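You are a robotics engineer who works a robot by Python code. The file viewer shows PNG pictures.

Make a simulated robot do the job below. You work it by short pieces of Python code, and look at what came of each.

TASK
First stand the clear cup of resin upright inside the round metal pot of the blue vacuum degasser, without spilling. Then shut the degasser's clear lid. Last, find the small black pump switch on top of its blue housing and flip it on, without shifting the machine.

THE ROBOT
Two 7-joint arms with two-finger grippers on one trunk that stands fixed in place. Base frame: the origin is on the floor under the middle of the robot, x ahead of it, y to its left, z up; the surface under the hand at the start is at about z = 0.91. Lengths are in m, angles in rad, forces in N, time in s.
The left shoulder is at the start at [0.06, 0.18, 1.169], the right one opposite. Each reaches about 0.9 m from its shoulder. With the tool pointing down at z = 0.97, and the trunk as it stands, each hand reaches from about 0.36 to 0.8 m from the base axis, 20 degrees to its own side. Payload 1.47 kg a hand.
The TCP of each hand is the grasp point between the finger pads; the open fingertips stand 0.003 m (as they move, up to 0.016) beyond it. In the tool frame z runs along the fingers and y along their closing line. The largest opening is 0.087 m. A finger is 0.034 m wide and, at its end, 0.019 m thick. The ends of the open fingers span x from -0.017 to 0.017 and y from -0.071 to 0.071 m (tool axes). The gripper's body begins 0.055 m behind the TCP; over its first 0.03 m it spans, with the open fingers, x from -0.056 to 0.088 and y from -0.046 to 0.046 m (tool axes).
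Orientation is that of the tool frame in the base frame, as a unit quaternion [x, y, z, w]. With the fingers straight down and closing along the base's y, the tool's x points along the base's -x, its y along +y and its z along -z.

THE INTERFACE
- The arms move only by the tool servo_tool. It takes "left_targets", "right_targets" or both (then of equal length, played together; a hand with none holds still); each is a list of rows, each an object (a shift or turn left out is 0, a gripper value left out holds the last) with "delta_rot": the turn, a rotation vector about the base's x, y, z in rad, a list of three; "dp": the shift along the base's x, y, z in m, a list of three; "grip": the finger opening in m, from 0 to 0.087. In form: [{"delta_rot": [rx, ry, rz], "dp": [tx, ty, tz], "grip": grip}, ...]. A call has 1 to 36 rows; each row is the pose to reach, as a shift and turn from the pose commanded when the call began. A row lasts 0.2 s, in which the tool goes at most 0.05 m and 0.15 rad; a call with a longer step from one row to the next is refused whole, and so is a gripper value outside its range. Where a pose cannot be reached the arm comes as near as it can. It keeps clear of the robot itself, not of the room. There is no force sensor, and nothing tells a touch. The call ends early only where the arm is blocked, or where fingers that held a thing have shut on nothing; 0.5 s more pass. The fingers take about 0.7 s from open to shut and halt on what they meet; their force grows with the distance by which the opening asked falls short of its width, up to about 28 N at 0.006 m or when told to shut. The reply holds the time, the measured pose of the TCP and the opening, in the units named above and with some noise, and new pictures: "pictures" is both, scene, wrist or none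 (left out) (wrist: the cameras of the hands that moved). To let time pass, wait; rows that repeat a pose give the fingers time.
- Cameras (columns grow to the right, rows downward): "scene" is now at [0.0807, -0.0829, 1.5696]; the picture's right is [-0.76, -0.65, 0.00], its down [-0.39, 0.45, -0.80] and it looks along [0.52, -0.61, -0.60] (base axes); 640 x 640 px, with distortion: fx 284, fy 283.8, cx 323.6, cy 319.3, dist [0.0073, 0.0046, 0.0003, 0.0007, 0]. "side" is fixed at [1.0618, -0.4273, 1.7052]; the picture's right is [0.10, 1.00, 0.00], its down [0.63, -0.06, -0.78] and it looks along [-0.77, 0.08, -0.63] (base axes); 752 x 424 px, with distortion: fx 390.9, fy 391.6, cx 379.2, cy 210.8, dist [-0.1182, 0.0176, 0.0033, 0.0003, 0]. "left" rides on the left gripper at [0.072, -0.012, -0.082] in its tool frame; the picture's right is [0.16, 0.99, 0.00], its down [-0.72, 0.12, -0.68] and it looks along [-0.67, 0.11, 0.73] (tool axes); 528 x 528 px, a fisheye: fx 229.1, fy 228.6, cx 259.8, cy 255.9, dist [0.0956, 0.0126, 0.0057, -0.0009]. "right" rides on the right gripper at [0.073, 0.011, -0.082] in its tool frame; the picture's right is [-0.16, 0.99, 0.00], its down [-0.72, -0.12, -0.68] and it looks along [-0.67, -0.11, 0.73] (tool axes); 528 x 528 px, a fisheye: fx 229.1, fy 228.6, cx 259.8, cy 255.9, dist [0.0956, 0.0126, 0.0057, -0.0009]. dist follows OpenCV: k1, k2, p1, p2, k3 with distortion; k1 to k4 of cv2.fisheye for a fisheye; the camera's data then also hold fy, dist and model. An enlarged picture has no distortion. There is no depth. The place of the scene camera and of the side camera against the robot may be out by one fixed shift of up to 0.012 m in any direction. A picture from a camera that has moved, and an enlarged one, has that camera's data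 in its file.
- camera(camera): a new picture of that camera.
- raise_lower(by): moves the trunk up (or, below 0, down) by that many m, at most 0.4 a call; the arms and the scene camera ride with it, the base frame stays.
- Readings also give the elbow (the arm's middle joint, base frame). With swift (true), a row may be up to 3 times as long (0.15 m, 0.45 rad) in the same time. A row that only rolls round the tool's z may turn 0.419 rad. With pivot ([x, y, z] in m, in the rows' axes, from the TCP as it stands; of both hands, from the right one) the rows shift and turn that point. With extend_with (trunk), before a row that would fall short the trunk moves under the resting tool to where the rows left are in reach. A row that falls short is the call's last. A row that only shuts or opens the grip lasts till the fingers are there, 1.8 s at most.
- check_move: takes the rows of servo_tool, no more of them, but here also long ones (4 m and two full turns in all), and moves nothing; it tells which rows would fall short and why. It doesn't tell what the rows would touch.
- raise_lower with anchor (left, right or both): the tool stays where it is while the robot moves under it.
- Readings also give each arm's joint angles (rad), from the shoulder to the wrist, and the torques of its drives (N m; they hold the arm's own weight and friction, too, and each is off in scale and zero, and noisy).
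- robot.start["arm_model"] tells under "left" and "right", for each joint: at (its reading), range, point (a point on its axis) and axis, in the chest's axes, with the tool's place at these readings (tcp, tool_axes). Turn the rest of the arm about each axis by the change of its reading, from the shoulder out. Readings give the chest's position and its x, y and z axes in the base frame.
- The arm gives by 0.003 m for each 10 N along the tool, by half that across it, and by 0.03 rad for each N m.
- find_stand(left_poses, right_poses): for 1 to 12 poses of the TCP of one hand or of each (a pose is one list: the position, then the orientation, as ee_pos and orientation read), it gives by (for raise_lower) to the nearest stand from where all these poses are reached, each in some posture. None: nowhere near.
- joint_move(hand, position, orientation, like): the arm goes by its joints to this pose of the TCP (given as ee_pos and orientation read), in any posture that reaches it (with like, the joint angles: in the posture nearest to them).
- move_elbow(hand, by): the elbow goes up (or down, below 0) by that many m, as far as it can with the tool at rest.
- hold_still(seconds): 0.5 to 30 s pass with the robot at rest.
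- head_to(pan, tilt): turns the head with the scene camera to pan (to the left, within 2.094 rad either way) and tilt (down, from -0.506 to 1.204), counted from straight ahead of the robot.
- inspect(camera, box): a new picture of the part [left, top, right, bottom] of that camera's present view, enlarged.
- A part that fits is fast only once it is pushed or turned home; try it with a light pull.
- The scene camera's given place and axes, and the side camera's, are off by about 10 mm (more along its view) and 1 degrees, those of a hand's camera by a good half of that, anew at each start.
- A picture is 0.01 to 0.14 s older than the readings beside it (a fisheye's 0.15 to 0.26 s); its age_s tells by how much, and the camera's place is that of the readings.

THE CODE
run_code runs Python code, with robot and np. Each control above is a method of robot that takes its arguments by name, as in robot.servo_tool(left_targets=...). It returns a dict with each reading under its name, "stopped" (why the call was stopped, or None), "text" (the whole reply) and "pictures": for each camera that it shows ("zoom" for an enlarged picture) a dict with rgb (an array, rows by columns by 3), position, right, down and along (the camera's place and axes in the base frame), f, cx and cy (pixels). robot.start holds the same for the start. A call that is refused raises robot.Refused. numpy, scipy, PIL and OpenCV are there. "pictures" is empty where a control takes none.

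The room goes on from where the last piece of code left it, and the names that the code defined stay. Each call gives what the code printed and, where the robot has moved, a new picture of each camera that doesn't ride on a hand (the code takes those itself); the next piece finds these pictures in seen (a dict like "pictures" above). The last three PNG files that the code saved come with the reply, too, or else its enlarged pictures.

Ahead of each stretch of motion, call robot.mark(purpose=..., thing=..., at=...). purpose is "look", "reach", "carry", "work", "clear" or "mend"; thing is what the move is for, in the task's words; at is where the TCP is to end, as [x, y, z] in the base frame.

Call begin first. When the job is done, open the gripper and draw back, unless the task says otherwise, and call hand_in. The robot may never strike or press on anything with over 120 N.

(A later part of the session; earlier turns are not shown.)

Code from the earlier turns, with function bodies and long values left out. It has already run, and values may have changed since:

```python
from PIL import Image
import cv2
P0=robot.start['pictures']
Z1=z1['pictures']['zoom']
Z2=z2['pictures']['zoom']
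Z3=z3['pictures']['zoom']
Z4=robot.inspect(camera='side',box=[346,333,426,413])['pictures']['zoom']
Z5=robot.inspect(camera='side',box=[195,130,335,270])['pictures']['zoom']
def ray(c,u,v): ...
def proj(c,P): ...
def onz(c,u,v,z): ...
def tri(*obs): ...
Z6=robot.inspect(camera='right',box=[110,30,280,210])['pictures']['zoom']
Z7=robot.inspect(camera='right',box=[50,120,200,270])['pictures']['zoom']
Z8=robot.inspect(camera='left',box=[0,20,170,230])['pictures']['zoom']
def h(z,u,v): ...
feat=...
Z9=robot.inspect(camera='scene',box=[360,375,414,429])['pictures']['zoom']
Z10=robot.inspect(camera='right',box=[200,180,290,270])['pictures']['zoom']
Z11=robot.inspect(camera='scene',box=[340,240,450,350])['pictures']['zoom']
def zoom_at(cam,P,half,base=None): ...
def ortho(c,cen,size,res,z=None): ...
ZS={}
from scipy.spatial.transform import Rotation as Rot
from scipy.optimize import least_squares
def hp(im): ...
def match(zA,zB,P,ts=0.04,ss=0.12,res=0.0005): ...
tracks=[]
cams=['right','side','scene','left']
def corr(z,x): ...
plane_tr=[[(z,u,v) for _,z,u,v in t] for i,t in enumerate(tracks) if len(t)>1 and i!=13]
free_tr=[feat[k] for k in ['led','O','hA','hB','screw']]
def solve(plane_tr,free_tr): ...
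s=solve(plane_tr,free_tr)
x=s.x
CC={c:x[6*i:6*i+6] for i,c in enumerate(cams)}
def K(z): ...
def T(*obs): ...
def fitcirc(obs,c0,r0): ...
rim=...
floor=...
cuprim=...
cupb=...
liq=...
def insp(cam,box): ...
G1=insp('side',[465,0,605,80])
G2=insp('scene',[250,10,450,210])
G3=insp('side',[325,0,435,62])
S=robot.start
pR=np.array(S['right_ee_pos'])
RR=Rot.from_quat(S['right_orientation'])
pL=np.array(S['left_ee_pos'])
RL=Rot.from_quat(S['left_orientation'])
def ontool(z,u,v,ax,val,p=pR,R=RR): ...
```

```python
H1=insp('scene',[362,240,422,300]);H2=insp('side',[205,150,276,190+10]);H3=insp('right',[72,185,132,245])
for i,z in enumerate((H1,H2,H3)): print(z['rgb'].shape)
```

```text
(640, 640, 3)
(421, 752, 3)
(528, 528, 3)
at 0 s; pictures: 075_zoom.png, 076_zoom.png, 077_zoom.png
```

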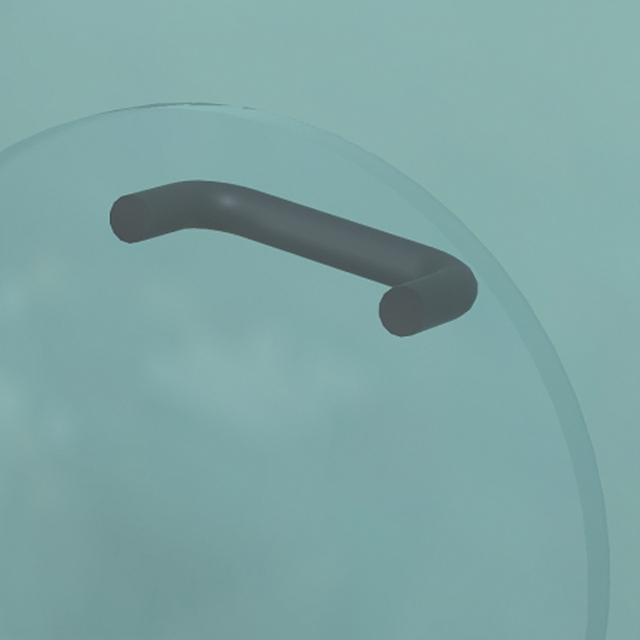

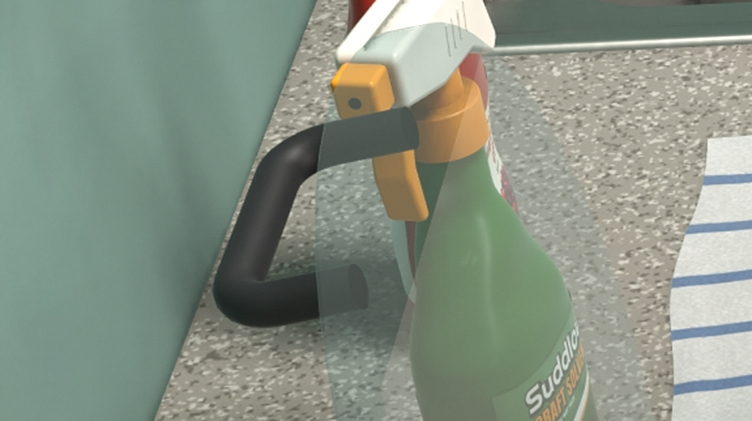

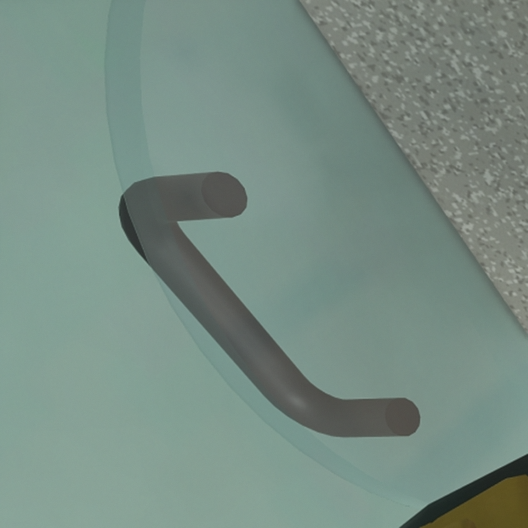

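```python
H4=insp('scene',[350,305,400,355]);H5=insp('side',[235,215,310,265]);H6=insp('right',[132,150,182,200])
```

```text
at 0 s; pictures: 078_zoom.png, 079_zoom.png, 080_zoom.png
```

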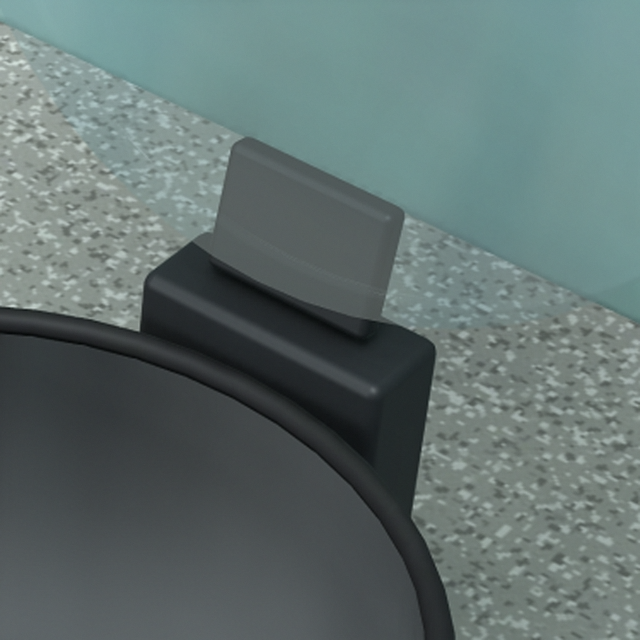

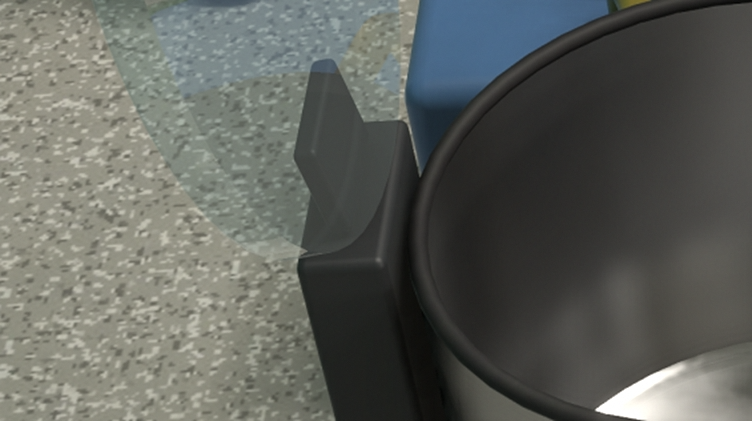

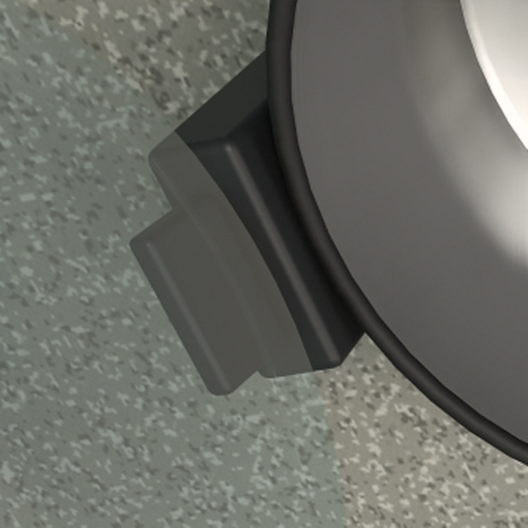

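```python
print('postA',T((H1,402,311),(H2,408,128),(H3,224,194)))
print('postB',T((H1,130,218),(H2,357,287),(H3,402,416)))
print('block front -x',T((H4,376,392),(H5,404,123),(H6,228,143)))
print('block front +x',T((H4,150,281),(H5,380,261),(H6,337,366)))
print('block back -x',T((H4,433,345),(H6,149,156)))
print('block back +x',T((H4,203,234),(H5,299,260),(H6,268,376)))
print('leaf top -x',T((H4,388,217),(H5,333,62),(H6,147,243)))
print('leaf top +x',T((H4,236,150),(H5,314,152),(H6,227,391)))
def onax(z,u,v,ax,val):
    o,d=ray(K(z),u,v);return o+d*(val-o[ax])/d[ax]
# bar: line along x; rays' (y,z) lines intersect
def barfit(obs):
    def res(p):
        r=[]
        for z,u,v in obs:
            o,d=ray(K(z),u,v);d2=d[1:]/np.linalg.norm(d[1:]);w=p[:2]-o[1:]
            r.append(abs(w[0]*d2[1]-w[1]*d2[0])-p[2])
        return r
    s=least_squares(res,[-0.662,1.271,0.005],x_scale=.001);return s.x,s.fun
print('bar',barfit([(H1,330,213),(H1,310,258),(H2,240,210),(H2,283,225),(H3,240,308),(H3,212,333)]))
# lid disc, underside edge
und=[(Z11,35,250),(Z11,70,120),(Z11,130,72),(Z11,449,320),(Z11,432,220),(H1,590,550),(H1,500,262),(H1,50,138),(H3,140,60),(H3,160,200),(H3,260,385),(H4,290,303),(H4,215,260),(H4,375,321),(H5,385,195),(H5,345,249),(H6,250,240),(H6,178,133),(H6,310,368),(H2,440,175),(H2,405,300),h(Z7,860,690),h(Z7,700,375),(Z5,410,240)]
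def lidres(p,obs):
    c=p[:3];a=p[3];n=np.array([0,-np.sin(a),np.cos(a)]);e=np.array([0,np.cos(a),np.sin(a)])
    t=np.linspace(0,2*np.pi,3000);C=c+p[4]*(np.outer(np.cos(t),[1,0,0])+np.outer(np.sin(t),e));r=[]
    for z,u,v in obs:
        o,d=ray(K(z),u,v);r.append(np.linalg.norm(np.cross(C-o,d),axis=1).min())
    return r
s=least_squares(lidres,[.387,-.615,1.2,1.75,.1],args=(und,),x_scale=[.01,.01,.01,.1,.01],loss='soft_l1',f_scale=.001);print('lid',s.x,np.degrees(s.x[3]),s.fun)
LID=s.x
top=[(Z11,461,320),(H1,609,550),(H3,105,60),(H3,200,340),(H2,316,240),(H5,190,200),(H5,120,70)]
a=LID[3];n=np.array([0,-np.sin(a),np.cos(a)])
s=least_squares(lambda t:lidres(np.r_[LID[:3]+n*t[0],LID[3:]],top),[0.01],x_scale=.001);print('thick',s.x,s.fun)
print('wall',onz(K(H4),0,24,.911),onz(K(H4),638,322,.911),onz(K(H2),155,420,.911),onz(K(H3),300,0,.911))
print('socket top',T((Z1,55,186),(P0['side'],255,381)),T((Z10,3,440),(P0['side'],255,381)))
```

```text
postA (array([ 0.3516, -0.6315,  1.2765]), [0.0003, 0.0003, 0.0003])
postB (array([ 0.4216, -0.6318,  1.2764]), [0.0003, 0.0004, 0.0002])
block front -x (array([ 0.3581, -0.5937,  1.098 ]), [0.0004, 0.0007, 0.0003])
block front +x (array([ 0.4149, -0.5939,  1.0982]), [0.0009, 0.0003, 0.001])
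block back -x (array([ 0.3577, -0.6148,  1.0982]), [0.0, 0.0])
block back +x (array([ 0.4146, -0.6138,  1.0996]), [0.0007, 0.0012, 0.0006])
leaf top -x (array([ 0.368 , -0.6067,  1.1304]), [0.0004, 0.0009, 0.0006])
leaf top +x (array([ 0.405 , -0.6069,  1.1301]), [0.0006, 0.0004, 0.0008])
bar (array([-0.6624,  1.2717,  0.005 ]), array([ 0.0002,  0.0006, -0.0001,  0.0003, -0.0009, -0.0001]))
lid [ 0.3842 -0.6036  1.2155  1.6963  0.1019] 97.1898994063512 [0.0032 0.0006 0.0001 0.0018 0.0001 0.0009 0.0042 0.0052 0.0005 0.0019
 0.0028 0.0017 0.0011 0.0002 0.0015 0.0019 0.0005 0.0004 0.0001 0.0097
 0.0009 0.0012 0.0023 0.0002]
thick [0.0146] [0.0037 0.0037 0.0025 0.0018 0.0034 0.001  0.0018]
wall [ 0.6627 -0.8762  0.911 ] [ 0.4287 -0.877   0.911 ] [-0.0321 -0.8741  0.911 ] [ 0.402  -0.8762  0.911 ]
socket top (array([ 0.7229, -0.5978,  1.0783]), [0.0002, 0.0002]) (array([ 0.6997, -0.6111,  1.0362]), [0.0018, 0.0018])
at 0 s; pictures: none, as the robot has not moved
```

```python
def lidres(p,obs):
    c=p[:3];a=p[3];e=np.array([0,np.cos(a),np.sin(a)]);ex=np.array([1.,0,0])
    t=np.linspace(0,2*np.pi,3000);C=c+p[4]*(np.outer(np.cos(t),ex)+np.outer(np.sin(t),e));r=[]
    for z,u,v in obs:
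        o,d=ray(K(z),u,v);i=np.linalg.norm(np.cross(C-o,d),axis=1).argmin()
        tg=-np.sin(t[i])*ex+np.cos(t[i])*e;m=np.cross(tg,d);r.append((C[i]-o)@m/np.linalg.norm(m))
    return r
und2=[o for i,o in enumerate(und) if i not in (19,20)]
s=least_squares(lidres,[.3866,-.612,1.205,1.73,.099],args=(und2,),x_scale=[.01,.01,.01,.1,.01],loss='soft_l1',f_scale=.0005);print('lid',s.x,np.degrees(s.x[3]),s.fun)
LID=s.x;a=LID[3];n=np.array([0,-np.sin(a),np.cos(a)]);e=np.array([0,np.cos(a),np.sin(a)])
s=least_squares(lambda t:lidres(np.r_[LID[:3]+n*t[0],LID[3:]],top),[0.01],x_scale=.001);print('thick',s.x,s.fun);TH=s.x[0]
bar=np.array([.3866,-.6624,1.2717]);print('bar in lid',(bar-LID[:3])@e,(bar-LID[:3])@n,'post',(np.array([.3866,-.6316,1.2765])-LID[:3])@np.array([e,n]).T)
# hinge: closed centre of the underside is above the pot's centre
for zc in (1.088,1.090,1.092):
    c0=np.array([-.4978,zc]);R2=np.array([[np.cos(a),-np.sin(a)],[np.sin(a),np.cos(a)]])
    print(zc,'hinge',np.linalg.solve(np.eye(2)-R2,LID[1:3]-R2@c0))
def draw(z,curves,col=(255,0,0)):
    im=z['rgb'].copy()
    for C in curves:
        for u,v in proj(K(z),C):
            if abs(u)<3000 and abs(v)<3000: cv2.circle(im,(int(round(u)),int(round(v))),1,col,-1)
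    return im
t=np.linspace(0,2*np.pi,80)
disc=lambda off:LID[:3]+n*off+LID[4]*(np.outer(np.cos(t),[1,0,0])+np.outer(np.sin(t),e))
circ=lambda x,y,z,r,N=50:np.stack([x+r*np.cos(np.linspace(0,2*np.pi,N)),y+r*np.sin(np.linspace(0,2*np.pi,N)),np.full(N,z)],1)
Image.fromarray(np.hstack([draw(Z11,[disc(0),disc(TH)]),draw(Z2,[circ(.6638,-.3666,.9917,.0338),circ(.6638,-.3666,.911,.024)])])).save('a.png')
Image.fromarray(np.vstack([draw(Z5,[disc(0),disc(TH),circ(.3866,-.4978,1.0874,.0924),circ(.3866,-.4978,1.0874,.086)]),draw(Z4,[circ(.6638,-.3666,.9917,.0338),circ(.6638,-.3666,.911,.024)])])).save('b.png')
```

```text
lid [ 0.387  -0.6069  1.214   1.7317  0.1014] 99.21700055422531 [ 0.0033 -0.0013 -0.0004  0.0005 -0.0001 -0.0002 -0.0039  0.005   0.0005
  0.0001 -0.0001 -0.0014 -0.0004 -0.     -0.0009 -0.0002  0.0007 -0.0001
  0.0008  0.0017  0.0006 -0.0011]
thick [0.0109] [ 0.0006  0.0007  0.0009  0.0018 -0.0009 -0.0007 -0.0007]
bar in lid 0.06586501499127716 0.04554226791321615 post [0.0657 0.0144]
1.088 hinge [-0.6059  1.1046]
1.09 hinge [-0.6051  1.1056]
1.092 hinge [-0.6042  1.1066]
at 0 s; pictures: a.png, b.png
```

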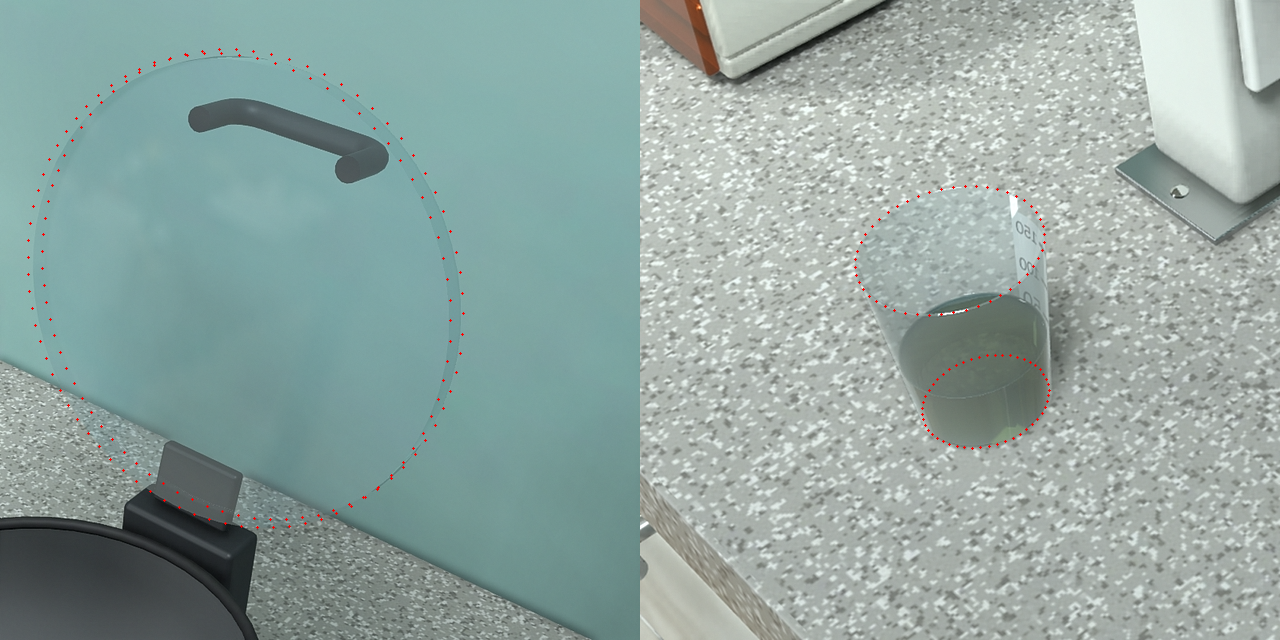

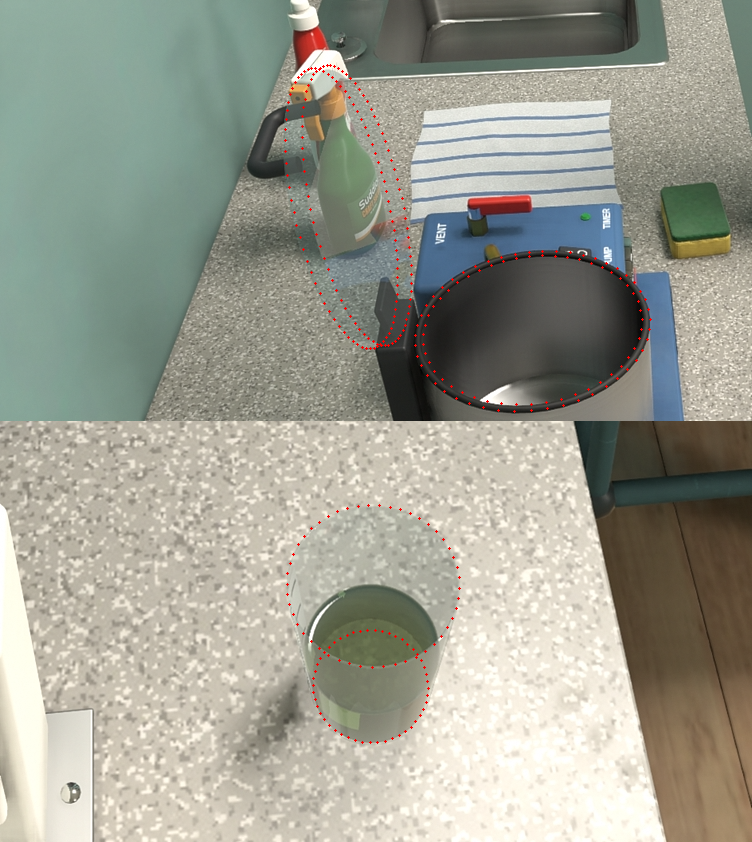

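```python
R0=Rot.from_quat([0,1,0,0])
cmd={'p':np.array([0.3097,-0.3463,1.4965]),'R':R0}
def lean(deg,yaw=0,pitch=0):
    # deg>0: the hand's body leans to +y (robot side)
    return Rot.from_euler('z',yaw,degrees=True)*Rot.from_euler('x',-deg,degrees=True)*Rot.from_euler('y',pitch,degrees=True)*R0
def torows(poses):
    rows=[]
    for P in poses:
        r={'dp':[float(a) for a in (np.array(P[0])-cmd['p'])],'delta_rot':[float(a) for a in (P[1]*cmd['R'].inv()).as_rotvec()]}
        if len(P)>2 and P[2] is not None: r['grip']=float(P[2])
        rows.append(r)
    return rows
print(lean(8).apply([0,0,1]))
HG=np.array([.3866,-.6045,1.104])
def barat(deg): return HG+Rot.from_euler('x',deg-100,degrees=True).apply(bar-HG)
for t0 in (-15,-20,-25):
    seq=[([.664,-.328,1.045],lean(8)),([.664,-.336,.986],lean(8)),([.64,-.345,1.19],lean(8)),([.39,-.484,1.2],lean(8)),([.39,-.484,1.02],lean(8)),([.39,-.484,1.2],lean(8)),([.387,-.57,1.35],lean(-8)),([.387,-.68,1.345],lean(t0)),(bar,lean(t0))]
    seq+=[(barat(a),lean(np.interp(a,[0,100],[35,t0]))) for a in (80,60,40,20,0)]
    seq+=[([.387,-.405,1.17],lean(35)),([.2525,-.49,1.13],lean(12)),([.2525,-.49,1.06],lean(12)),([.27,-.42,1.28],lean(0))]
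    r=robot.check_move(right_targets=torows(seq));print(t0,r['text'])
```

```text
[ 0.     -0.1392 -0.9903]
-15 right hand would fall short: row 8, 9 (row 8: joint 6 at its end (1 is at the shoulder); short by 0.049 m and 0.052 rad; another posture of the arm reaches the last pose; with extend_with the robot looks for a place from which the rows are in reach)
-20 right hand would fall short: row 8, 9 (row 8: joint 6 at its end (1 is at the shoulder); short by 0.059 m and 0.122 rad; another posture of the arm reaches the last pose; with extend_with the robot looks for a place from which the rows are in reach)
-25 right hand would fall short: row 8, 9 (row 8: joint 6 at its end (1 is at the shoulder); short by 0.067 m and 0.192 rad; another posture of the arm reaches the last pose; with extend_with the robot looks for a place from which the rows are in reach)
at 0 s; pictures: scene, side
```

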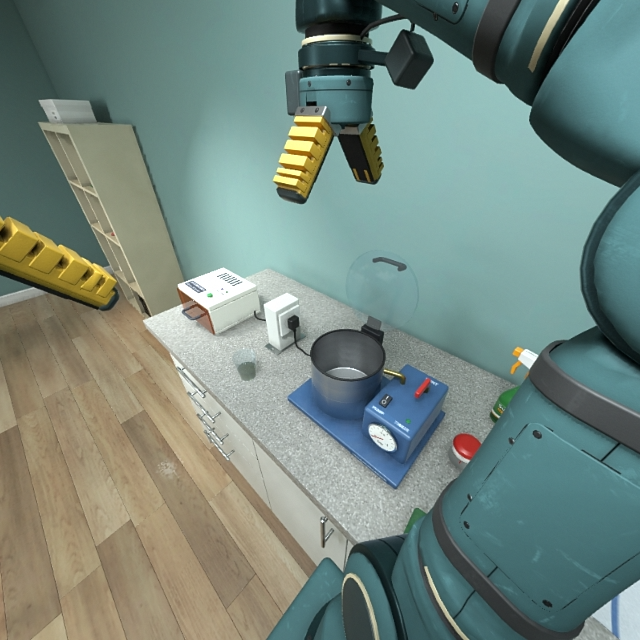

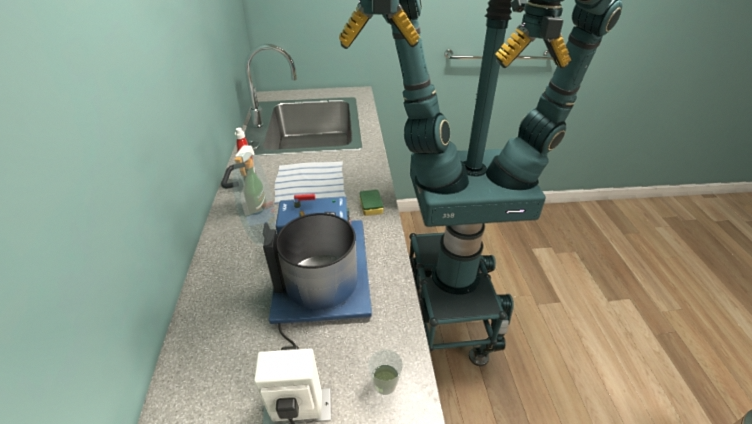

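```python
AM=robot.start['arm_model']['right'];AT=np.array(AM['at']);RG=np.array(AM['range']);PT=np.array(AM['point']);AX=np.array(AM['axis']);AX/=np.linalg.norm(AX,axis=1)[:,None]
def fk(q,dz=0):
    R=np.eye(3);t=np.array([0.03,0,1.169+dz]);pts=[]
    for i in range(7):
        pts.append(R@PT[i]+t)
        Ri=cv2.Rodrigues(AX[i]*(q[i]-AT[i]))[0];t=t+R@(PT[i]-Ri@PT[i]);R=R@Ri
    return R@np.array(AM['tcp'])+t,R@np.array(AM['tool_axes']).T,np.array(pts)
def ik(p,Rr,q0,dz=0,m=0.03):
    M=Rr.as_matrix()
    def res(q):
        a,b,_=fk(q,dz);return np.r_[(a-p),0.2*cv2.Rodrigues(b@M.T)[0].ravel(),1e-3*(q-q0)]
    s=least_squares(res,np.clip(q0,RG[:,0]+m+1e-4,RG[:,1]-m-1e-4),bounds=(RG[:,0]+m,RG[:,1]-m),max_nfev=60)
    return s.x,np.linalg.norm(s.fun[:6])
q1,_=ik(np.array([.39,-.484,1.2]),lean(8),AT);print(q1,fk(q1)[2])
print(lean(0,0,-15).apply([0,0,1]))
for dz in (0,0.058):
  for pitch in (0,-10,-20,-30):
    o=[]
    for t0 in (-5,-10,-15,-20,-25):
        Rr=lean(t0,0,pitch)
        o.append(tuple(round(ik(bar-Rr.apply([0,0,d]),Rr,q1,dz)[1]*1000) for d in (0,0.06)))
    print(dz,pitch,o)
```

```text
[ 0.7629  0.0225  0.2573  1.838  -0.4911  1.0824 -0.3162] [[ 0.06   -0.1229  1.0134]
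 [ 0.06   -0.1797  1.169 ]
 [ 0.0618 -0.2188  1.271 ]
 [ 0.0988 -0.3266  1.502 ]
 [ 0.1982 -0.3802  1.488 ]
 [ 0.39   -0.4573  1.3905]
 [ 0.39   -0.4669  1.3212]]
[ 0.2588  0.     -0.9659]
0 0 [(0, 0), (0, 10), (0, 22), (4, 34), (14, 46)]
0 -10 [(0, 0), (0, 0), (0, 3), (0, 15), (0, 26)]
0 -20 [(0, 0), (0, 0), (0, 0), (0, 0), (0, 4)]
0 -30 [(0, 0), (0, 0), (0, 0), (0, 0), (0, 0)]
0.058 0 [(0, 0), (0, 0), (0, 1), (0, 13), (0, 26)]
0.058 -10 [(0, 0), (0, 0), (0, 0), (0, 0), (0, 6)]
0.058 -20 [(0, 0), (0, 0), (0, 0), (0, 0), (0, 0)]
0.058 -30 [(0, 0), (0, 0), (0, 0), (0, 0), (0, 0)]
at 0 s; pictures: none, as the robot has not moved
```

```python
for t0,pt in ((-20,-15),(-20,-20),(-20,-25),(-18,-20)):
    Rg=lean(t0,0,pt);zt=Rg.apply([0,0,1])
    seq=[([.664,-.328,1.045],lean(8)),([.664,-.336,.986],lean(8)),([.64,-.345,1.19],lean(8)),([.39,-.484,1.2],lean(8)),([.39,-.484,1.02],lean(8)),([.39,-.484,1.2],lean(8)),([.375,-.55,1.345],lean(-3,0,pt*.7)),([.365,-.63,1.35],lean(-12,0,pt)),(bar-0.06*zt,Rg),(bar,Rg)]
    seq+=[(barat(a),lean(np.interp(a,[0,100],[35,t0]),0,pt)) for a in (80,60,40,20,0)]
    seq+=[([.387,-.405,1.17],lean(35,0,pt)),([.2525,-.49,1.13],lean(12)),([.2525,-.49,1.06],lean(12)),([.27,-.42,1.28],lean(0))]
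    r=robot.check_move(right_targets=torows(seq));print(t0,pt,r['text'])
F1=insp('right',[170,112,245,187]);F2=insp('scene',[320,350,374,404]);F3=insp('left',[45,95,105,155])
```

```text
-20 -15 right hand would fall short: row 9 (row 9: joint 6 at its end (1 is at the shoulder); short by 0.006 m and 0.017 rad; another posture of the arm reaches the last pose; with extend_with the robot looks for a place from which the rows are in reach)
-20 -20 every row is in reach
-20 -25 every row is in reach
-18 -20 every row is in reach
at 0 s; pictures: scene, side, 089_zoom.png, 090_zoom.png, 091_zoom.png
```

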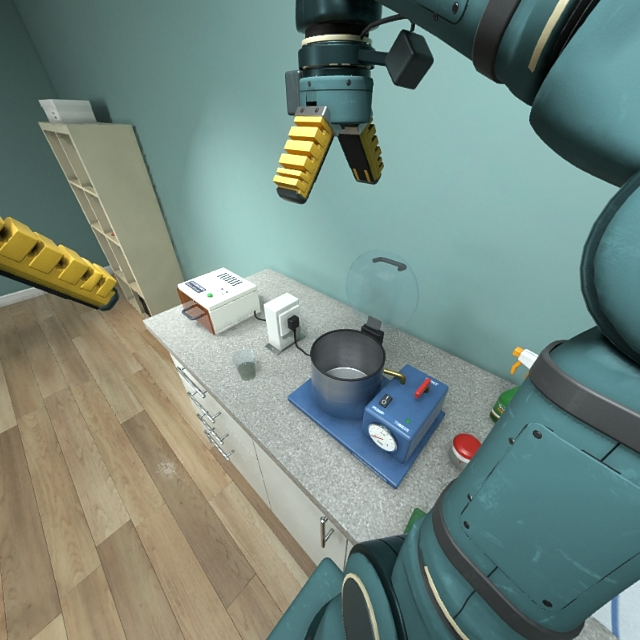

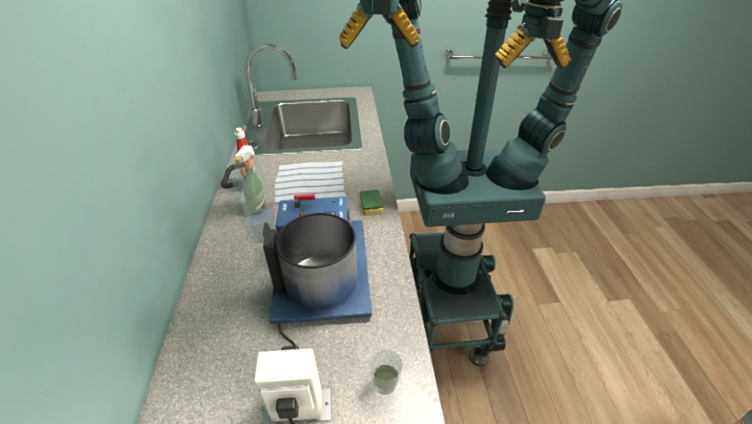

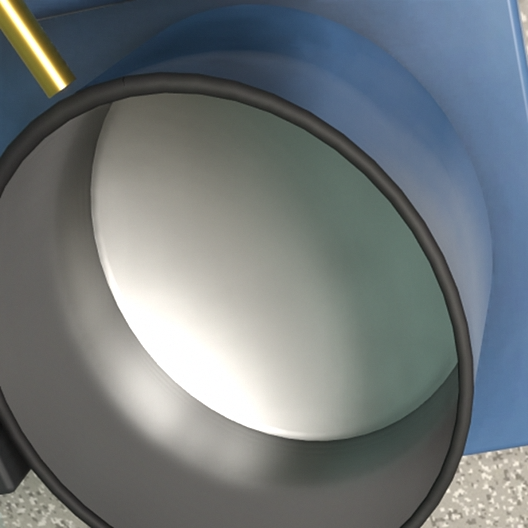

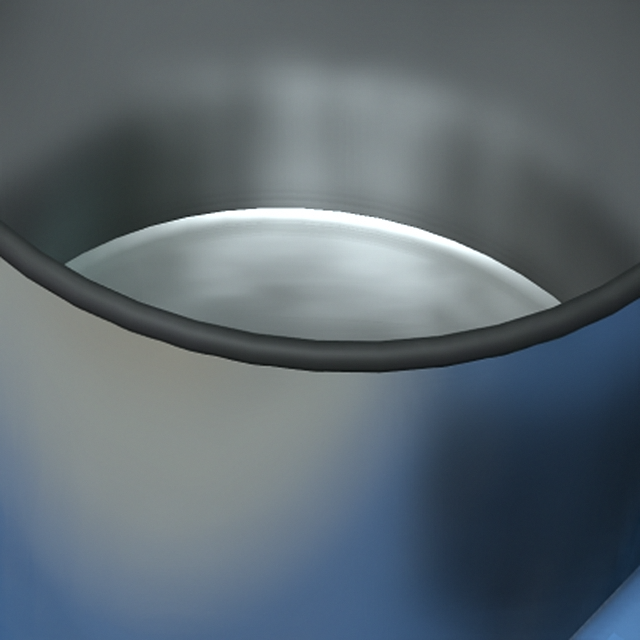

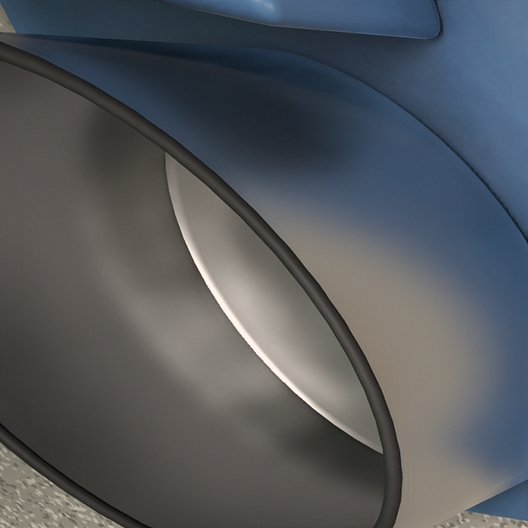

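```python
floor2=[(F1,111,102),(F1,91,195),(F1,112,295),(F1,180,387),(F1,315,441),(F1,400,420),(F1,456,365),(F2,66,263),(F2,275,208),(F2,450,239),(F2,561,300),(F3,165,156),(F3,200,273),(F3,290,390),(F3,382,452),(H5,596,411),(H5,745,343)]
print('floor',fitcirc(floor2,[.38,-.5,.93],.08))
rimc=[(F1,165,82),(F1,400,209),(F1,465,395),(F1,35,463),(F2,360,356),(F2,100,301),(F2,600,297),(F3,100,98),(F3,300,272),(F3,393,490),(H5,420,228),(H5,550,395),(H5,600,22)]
print('gasket centre line',fitcirc(rimc,[.38,-.5,1.08],.09))
from scipy.interpolate import CubicSpline,PchipInterpolator
def ease(n,a=0.3,b=0.35):
    t=np.linspace(0,1,2001);v=np.ones_like(t)
    v=np.where(t<a,np.sin(np.pi/2*t/a),v);v=np.where(t>1-b,np.sin(np.pi/2*(1-t)/b),v)
    s=np.cumsum(v);s-=s[0];s/=s[-1];return np.interp(np.arange(1,n+1)/n,t,s)
def bez(ctrl,s):
    from scipy.interpolate import BSpline
    ctrl=np.array(ctrl,float);k=min(3,len(ctrl)-1);kn=np.r_[[0]*k,np.linspace(0,1,len(ctrl)-k+1),[1]*k]
    C=BSpline(kn,ctrl,k)(np.linspace(0,1,1000));L=np.r_[0,np.cumsum(np.linalg.norm(np.diff(C,axis=0),axis=1))]
    return np.stack([np.interp(s*L[-1],L,C[:,i]) for i in range(3)],1)
def slerp(Ra,Rb,s): return Rot.from_rotvec((Rb*Ra.inv()).as_rotvec()*s)*Ra
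LOG=[]
def go(poses,pictures='none'):
    r=robot.servo_tool(right_targets=torows(poses),pictures=pictures)
    cmd['p']=np.array(poses[-1][0],float);cmd['R']=poses[-1][1];LOG.append(r)
    print('stopped',r['stopped'],'| t',r['time_s'],'| pos',r['right_ee_pos'],'err mm',np.round((np.array(r['right_ee_pos'])-cmd['p'])*1000,1),'rot err',(Rot.from_quat(r['right_orientation'])*cmd['R'].inv()).as_rotvec(),'| open',r['right_opening'])
    print('  q',r['right_joint angles'],'tau',r['right_joint torques'],'chest',r['chest position'])
    if r['stopped']: print(r['text'])
    return r
CUP=np.array([.6638,-.3666]);Rc=lean(8);zc_=Rc.apply([0,0,1])
grasp=np.array([CUP[0],CUP[1]+0.0305,0.986]);pre=grasp-0.05*zc_
s=ease(18);Pp=bez([cmd['p'],[.52,-.32,1.30],pre-0.11*zc_,pre],s)
poses=[(Pp[i],slerp(R0,Rc,s[i]),np.interp(s[i],[0,.2,.85],[.087,.087,.03])) for i in range(len(s))]
print(np.linalg.norm(np.diff(Pp,axis=0),axis=1).max())
robot.mark(purpose='reach',thing='clear cup of resin',at=[float(a) for a in grasp])
r=go(poses)
def cam(c):
    z=robot.camera(camera=c)['pictures'][c];z['cam']=c;return z
def zat(c,P,half):
    z=zoom_at(c,np.array(P,float),half,K(cam(c)));z['cam']=c;return z
W1=cam('right');A1=zat('right',[*CUP,.975],110);A2=zat('side',[CUP[0],CUP[1]+.015,.99],45);A3=zat('scene',[CUP[0],CUP[1]+.015,.99],40)
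cupc=[circ(*CUP,.9917,.0338),circ(*CUP,.911,.024)]
Image.fromarray(np.hstack([W1['rgb'],draw(A1,cupc)])).save('a.png');Image.fromarray(draw(A2,cupc)).save('b.png');Image.fromarray(draw(A3,cupc)).save('c.png')
```

```text
floor (array([ 0.3873, -0.4987,  0.9421,  0.0885]), np.float64(0.0013617710183944504))
gasket centre line (array([ 0.3866, -0.4975,  1.0892,  0.0896]), np.float64(0.0019525773946502123))
0.04314486409689294
stopped None | t 4.0 | pos [0.6639, -0.3307, 1.0359] err mm [ 0.1 -1.6  0.4] rot err [ 0.0056  0.0019 -0.0021] | open 0.032
  q [0.379, 0.871, 0.403, 1.204, -0.86, 1.204, 0.25] tau [-8.94, -24.68, 5.57, -6.26, 0.02, -0.05, 0.13] chest [0.03, 0.0005, 1.169]
at 4 s; pictures: scene, side, a.png, b.png, c.png
```

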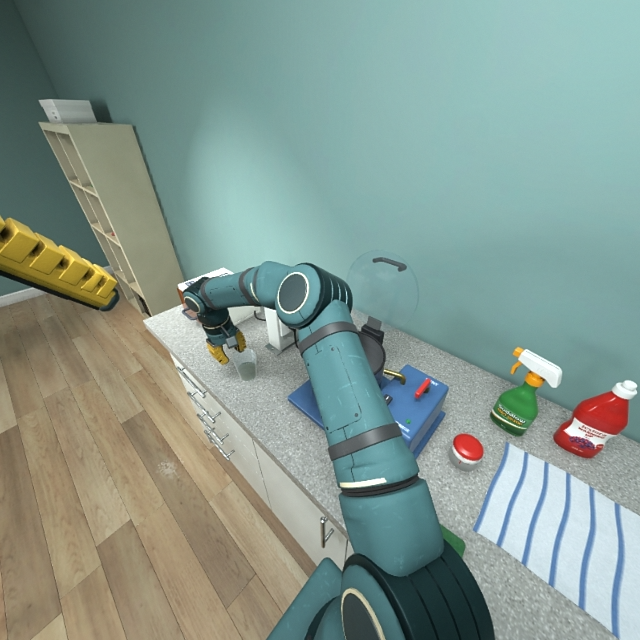

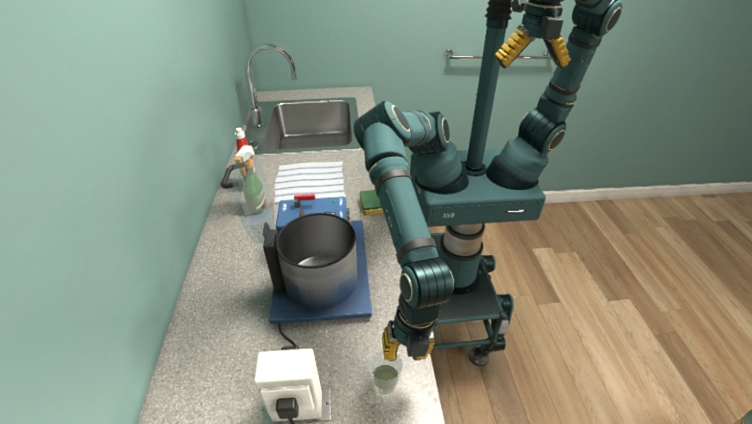

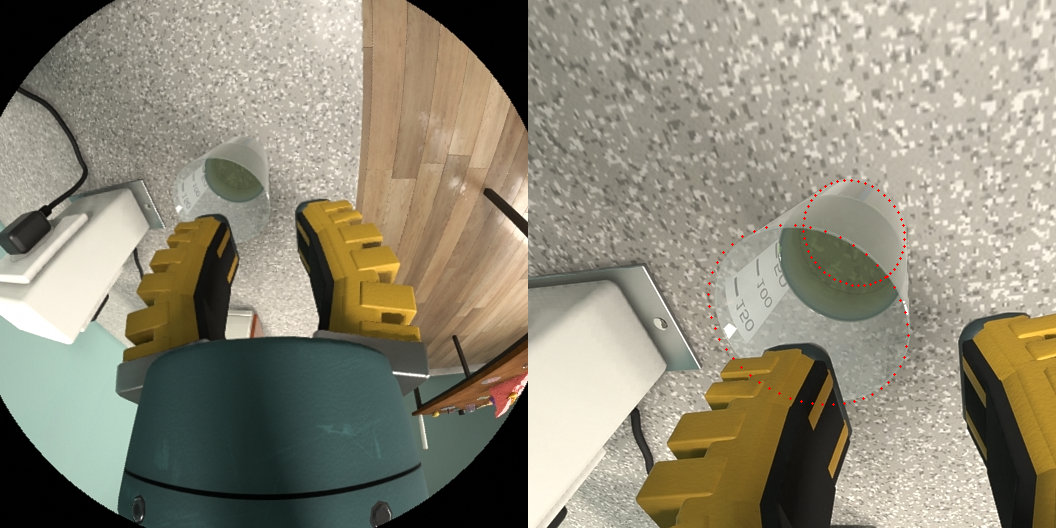

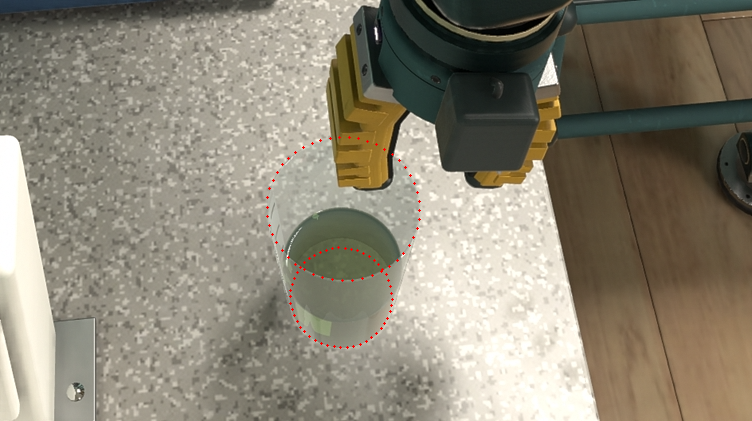

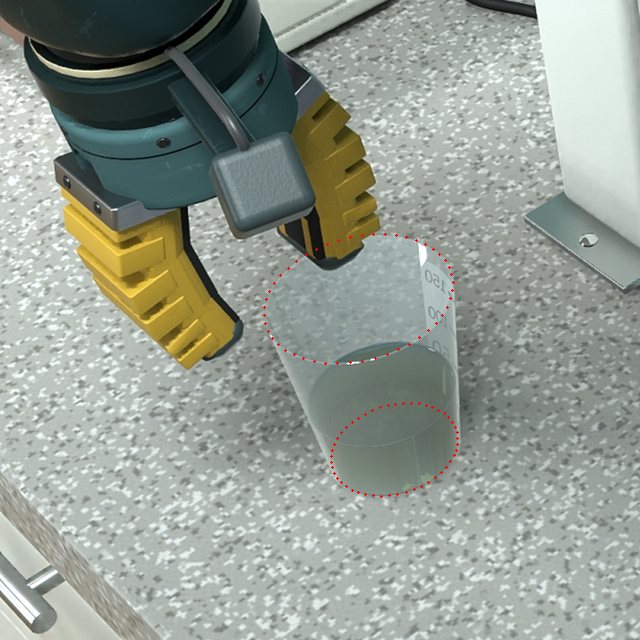

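```python
B1=zat('scene',cmd['p']+[0,0,.02],27);B2=zat('left',cmd['p']+[0,0,.02],30);B3=zat('side',cmd['p']+[0,0,.02],24)
Image.fromarray(B1['rgb']).resize((1024,1024),Image.LANCZOS).save('a.png');Image.fromarray(B2['rgb']).save('b.png');Image.fromarray(B3['rgb']).save('c.png')
```

```text
at 4 s; pictures: a.png, b.png, c.png
```

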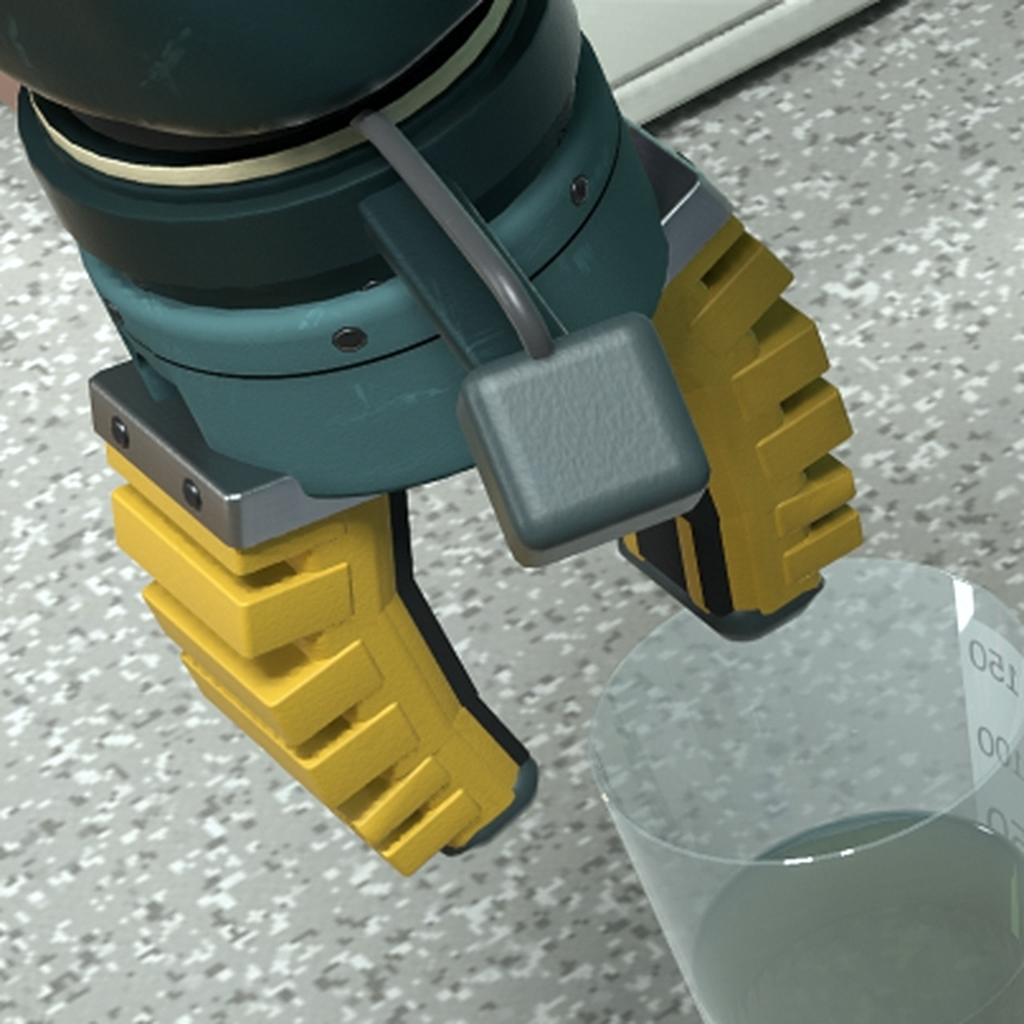

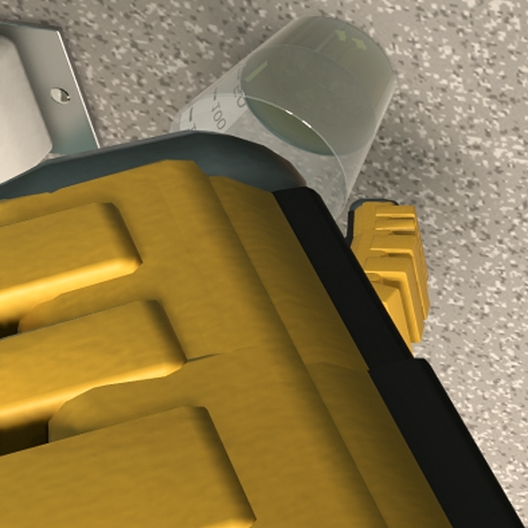

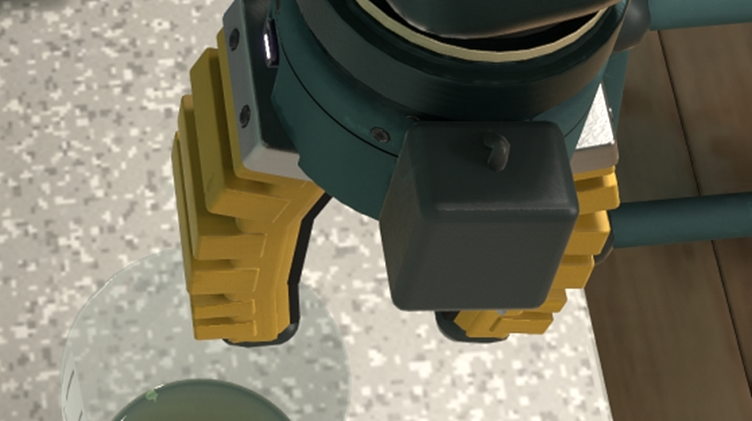

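```python
pN=np.array(r['right_ee_pos']);RN=Rot.from_quat(r['right_orientation'])
sc=640/1024
for n_,(u,v) in dict(p0=(406,493),p1=(413,577),p2=(477,696),p3=(530,763),tip=(535,790),tipout=(455,852),rib1=(408,875),rib3=(327,785),rib4=(292,745),rib5=(247,655),base=(243,547)).items():
    print('scene',n_,ontool(B1,u*sc,v*sc,0,0.016,pN,RN))
for n_,(u,v) in dict(p0=(332,196),p1=(313,222),p2=(299,283),p3=(298,322),tip=(288,340),tipout=(228,343),rib1=(196,339),rib5=(222,215),p3R=(439,322),rib1R=(546,333)).items():
    print('side',n_,ontool(B3,u,v,0,-0.016,pN,RN))
B4=insp('right',[170,170,370,370])
Image.fromarray(B4['rgb']).resize((1056,1056),Image.LANCZOS).save('a.png')
```

```text
scene p0 [ 0.016   0.0162 -0.0496]
scene p1 [ 0.016   0.0203 -0.0361]
scene p2 [ 0.016   0.0197 -0.0105]
scene p3 [0.016  0.0172 0.0065]
scene tip [0.016  0.0182 0.0115]
scene tipout [0.016  0.0321 0.0119]
scene rib1 [0.016  0.0392 0.01  ]
scene rib3 [ 0.016   0.0432 -0.0136]
scene rib4 [ 0.016   0.0448 -0.0236]
scene rib5 [ 0.016   0.0444 -0.042 ]
scene base [ 0.016   0.0384 -0.0583]
side p0 [-0.016  -0.0187 -0.0499]
side p1 [-0.016  -0.0212 -0.0403]
side p2 [-0.016  -0.0203 -0.0167]
side p3 [-0.016  -0.0179 -0.0011]
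side tip [-0.016  -0.0189  0.0062]
side tipout [-0.016  -0.0323  0.0069]
side rib1 [-0.016  -0.0398  0.0049]
side rib5 [-0.016  -0.0413 -0.0435]
side p3R [-0.016   0.0143  0.0002]
side rib1R [-0.016   0.04    0.0057]
at 4 s; pictures: a.png
```

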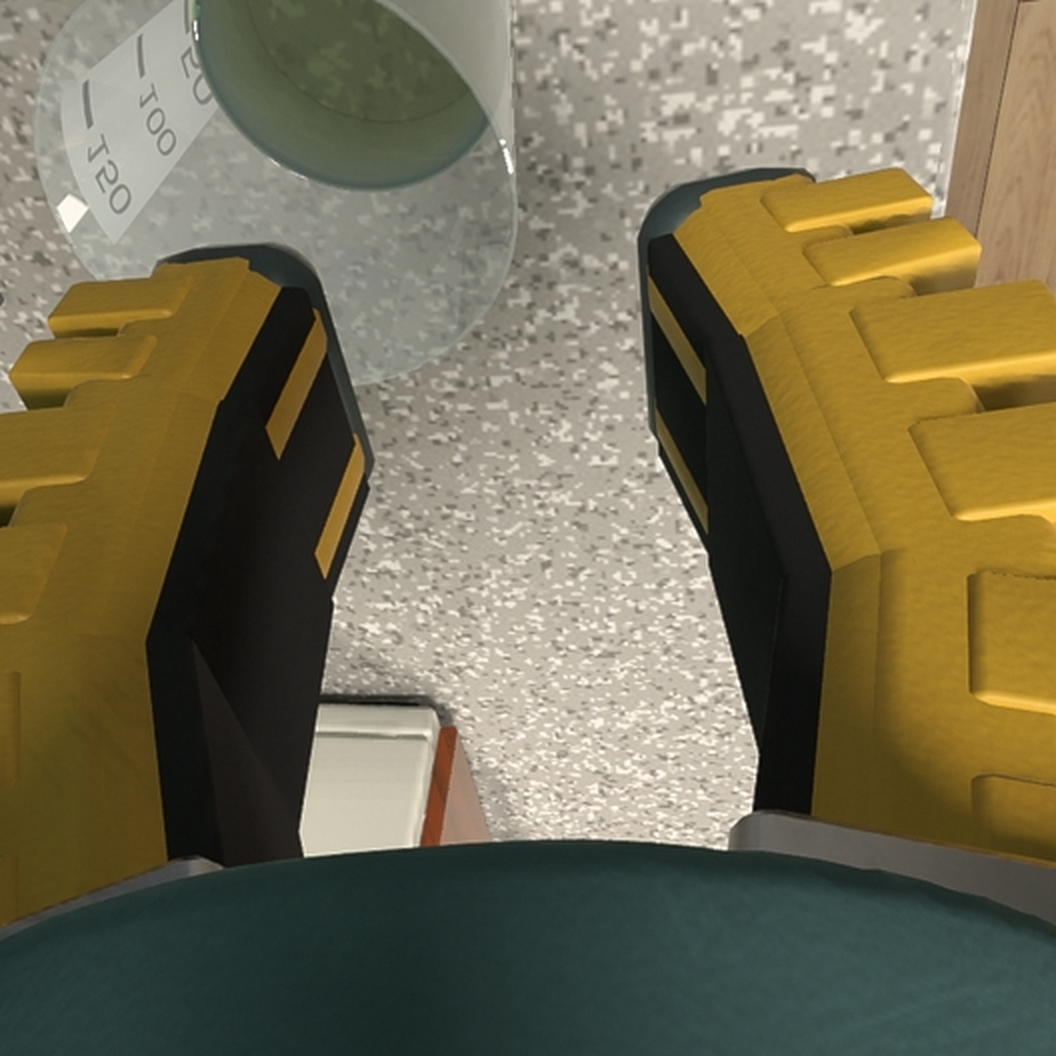

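```python
print('cup rim',fitcirc(cuprim+[h(B4,36,150),h(B4,517,190),h(B4,470,330),h(B4,375,384),h(B4,90,270),h(B4,80,20)],[.66,-.37,.99],.03))
grasp=np.array([.6638,-.3658,.9805])
s=ease(11);Pp=bez([cmd['p'],[.6638,-.356,1.032],[.6638,-.3658,1.022],[.6638,-.3658,1.005],grasp],s)
poses=[(Pp[i],slerp(Rc,R0,min(1,s[i]/0.6)),0.080) for i in range(len(s))]
print(Pp)
robot.mark(purpose='reach',thing='clear cup of resin',at=[float(a) for a in grasp])
r=go(poses)
def look(P,hs=(110,40,34),curves=[]):
    global W1,A1,A2,A3
    W1=cam('right');A1=zat('right',P,hs[0]);A2=zat('side',P,hs[1]);A3=zat('scene',P,hs[2])
    Image.fromarray(np.hstack([W1['rgb'],draw(A1,curves)])).save('a.png');Image.fromarray(draw(A2,curves)).save('b.png');Image.fromarray(draw(A3,curves)).save('c.png')
look([*CUP,.98])
```

```text
cup rim (array([ 0.664 , -0.366 ,  0.9911,  0.0335]), np.float64(0.0023316609435176106))
[[ 0.6638 -0.3313  1.0352]
 [ 0.6638 -0.3374  1.0343]
 [ 0.6638 -0.3459  1.0325]
 [ 0.6638 -0.3548  1.0294]
 [ 0.6638 -0.3619  1.0234]
 [ 0.6638 -0.3648  1.0144]
 [ 0.6638 -0.3656  1.005 ]
 [ 0.6638 -0.3658  0.9958]
 [ 0.6638 -0.3658  0.9878]
 [ 0.6638 -0.3658  0.9824]
 [ 0.6638 -0.3658  0.9805]]
stopped None | t 6.5 | pos [0.6647, -0.3662, 0.9808] err mm [ 0.9 -0.4  0.3] rot err [-0.004  0.    -0.002] | open 0.0804
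  q [0.496, 0.963, 0.428, 1.124, -0.778, 1.134, 0.101] tau [-9.16, -25.27, 5.88, -6.2, 0.17, -0.08, 0.09] chest [0.0298, 0.0006, 1.169]
at 7 s; pictures: scene, side, a.png, b.png, c.png
```

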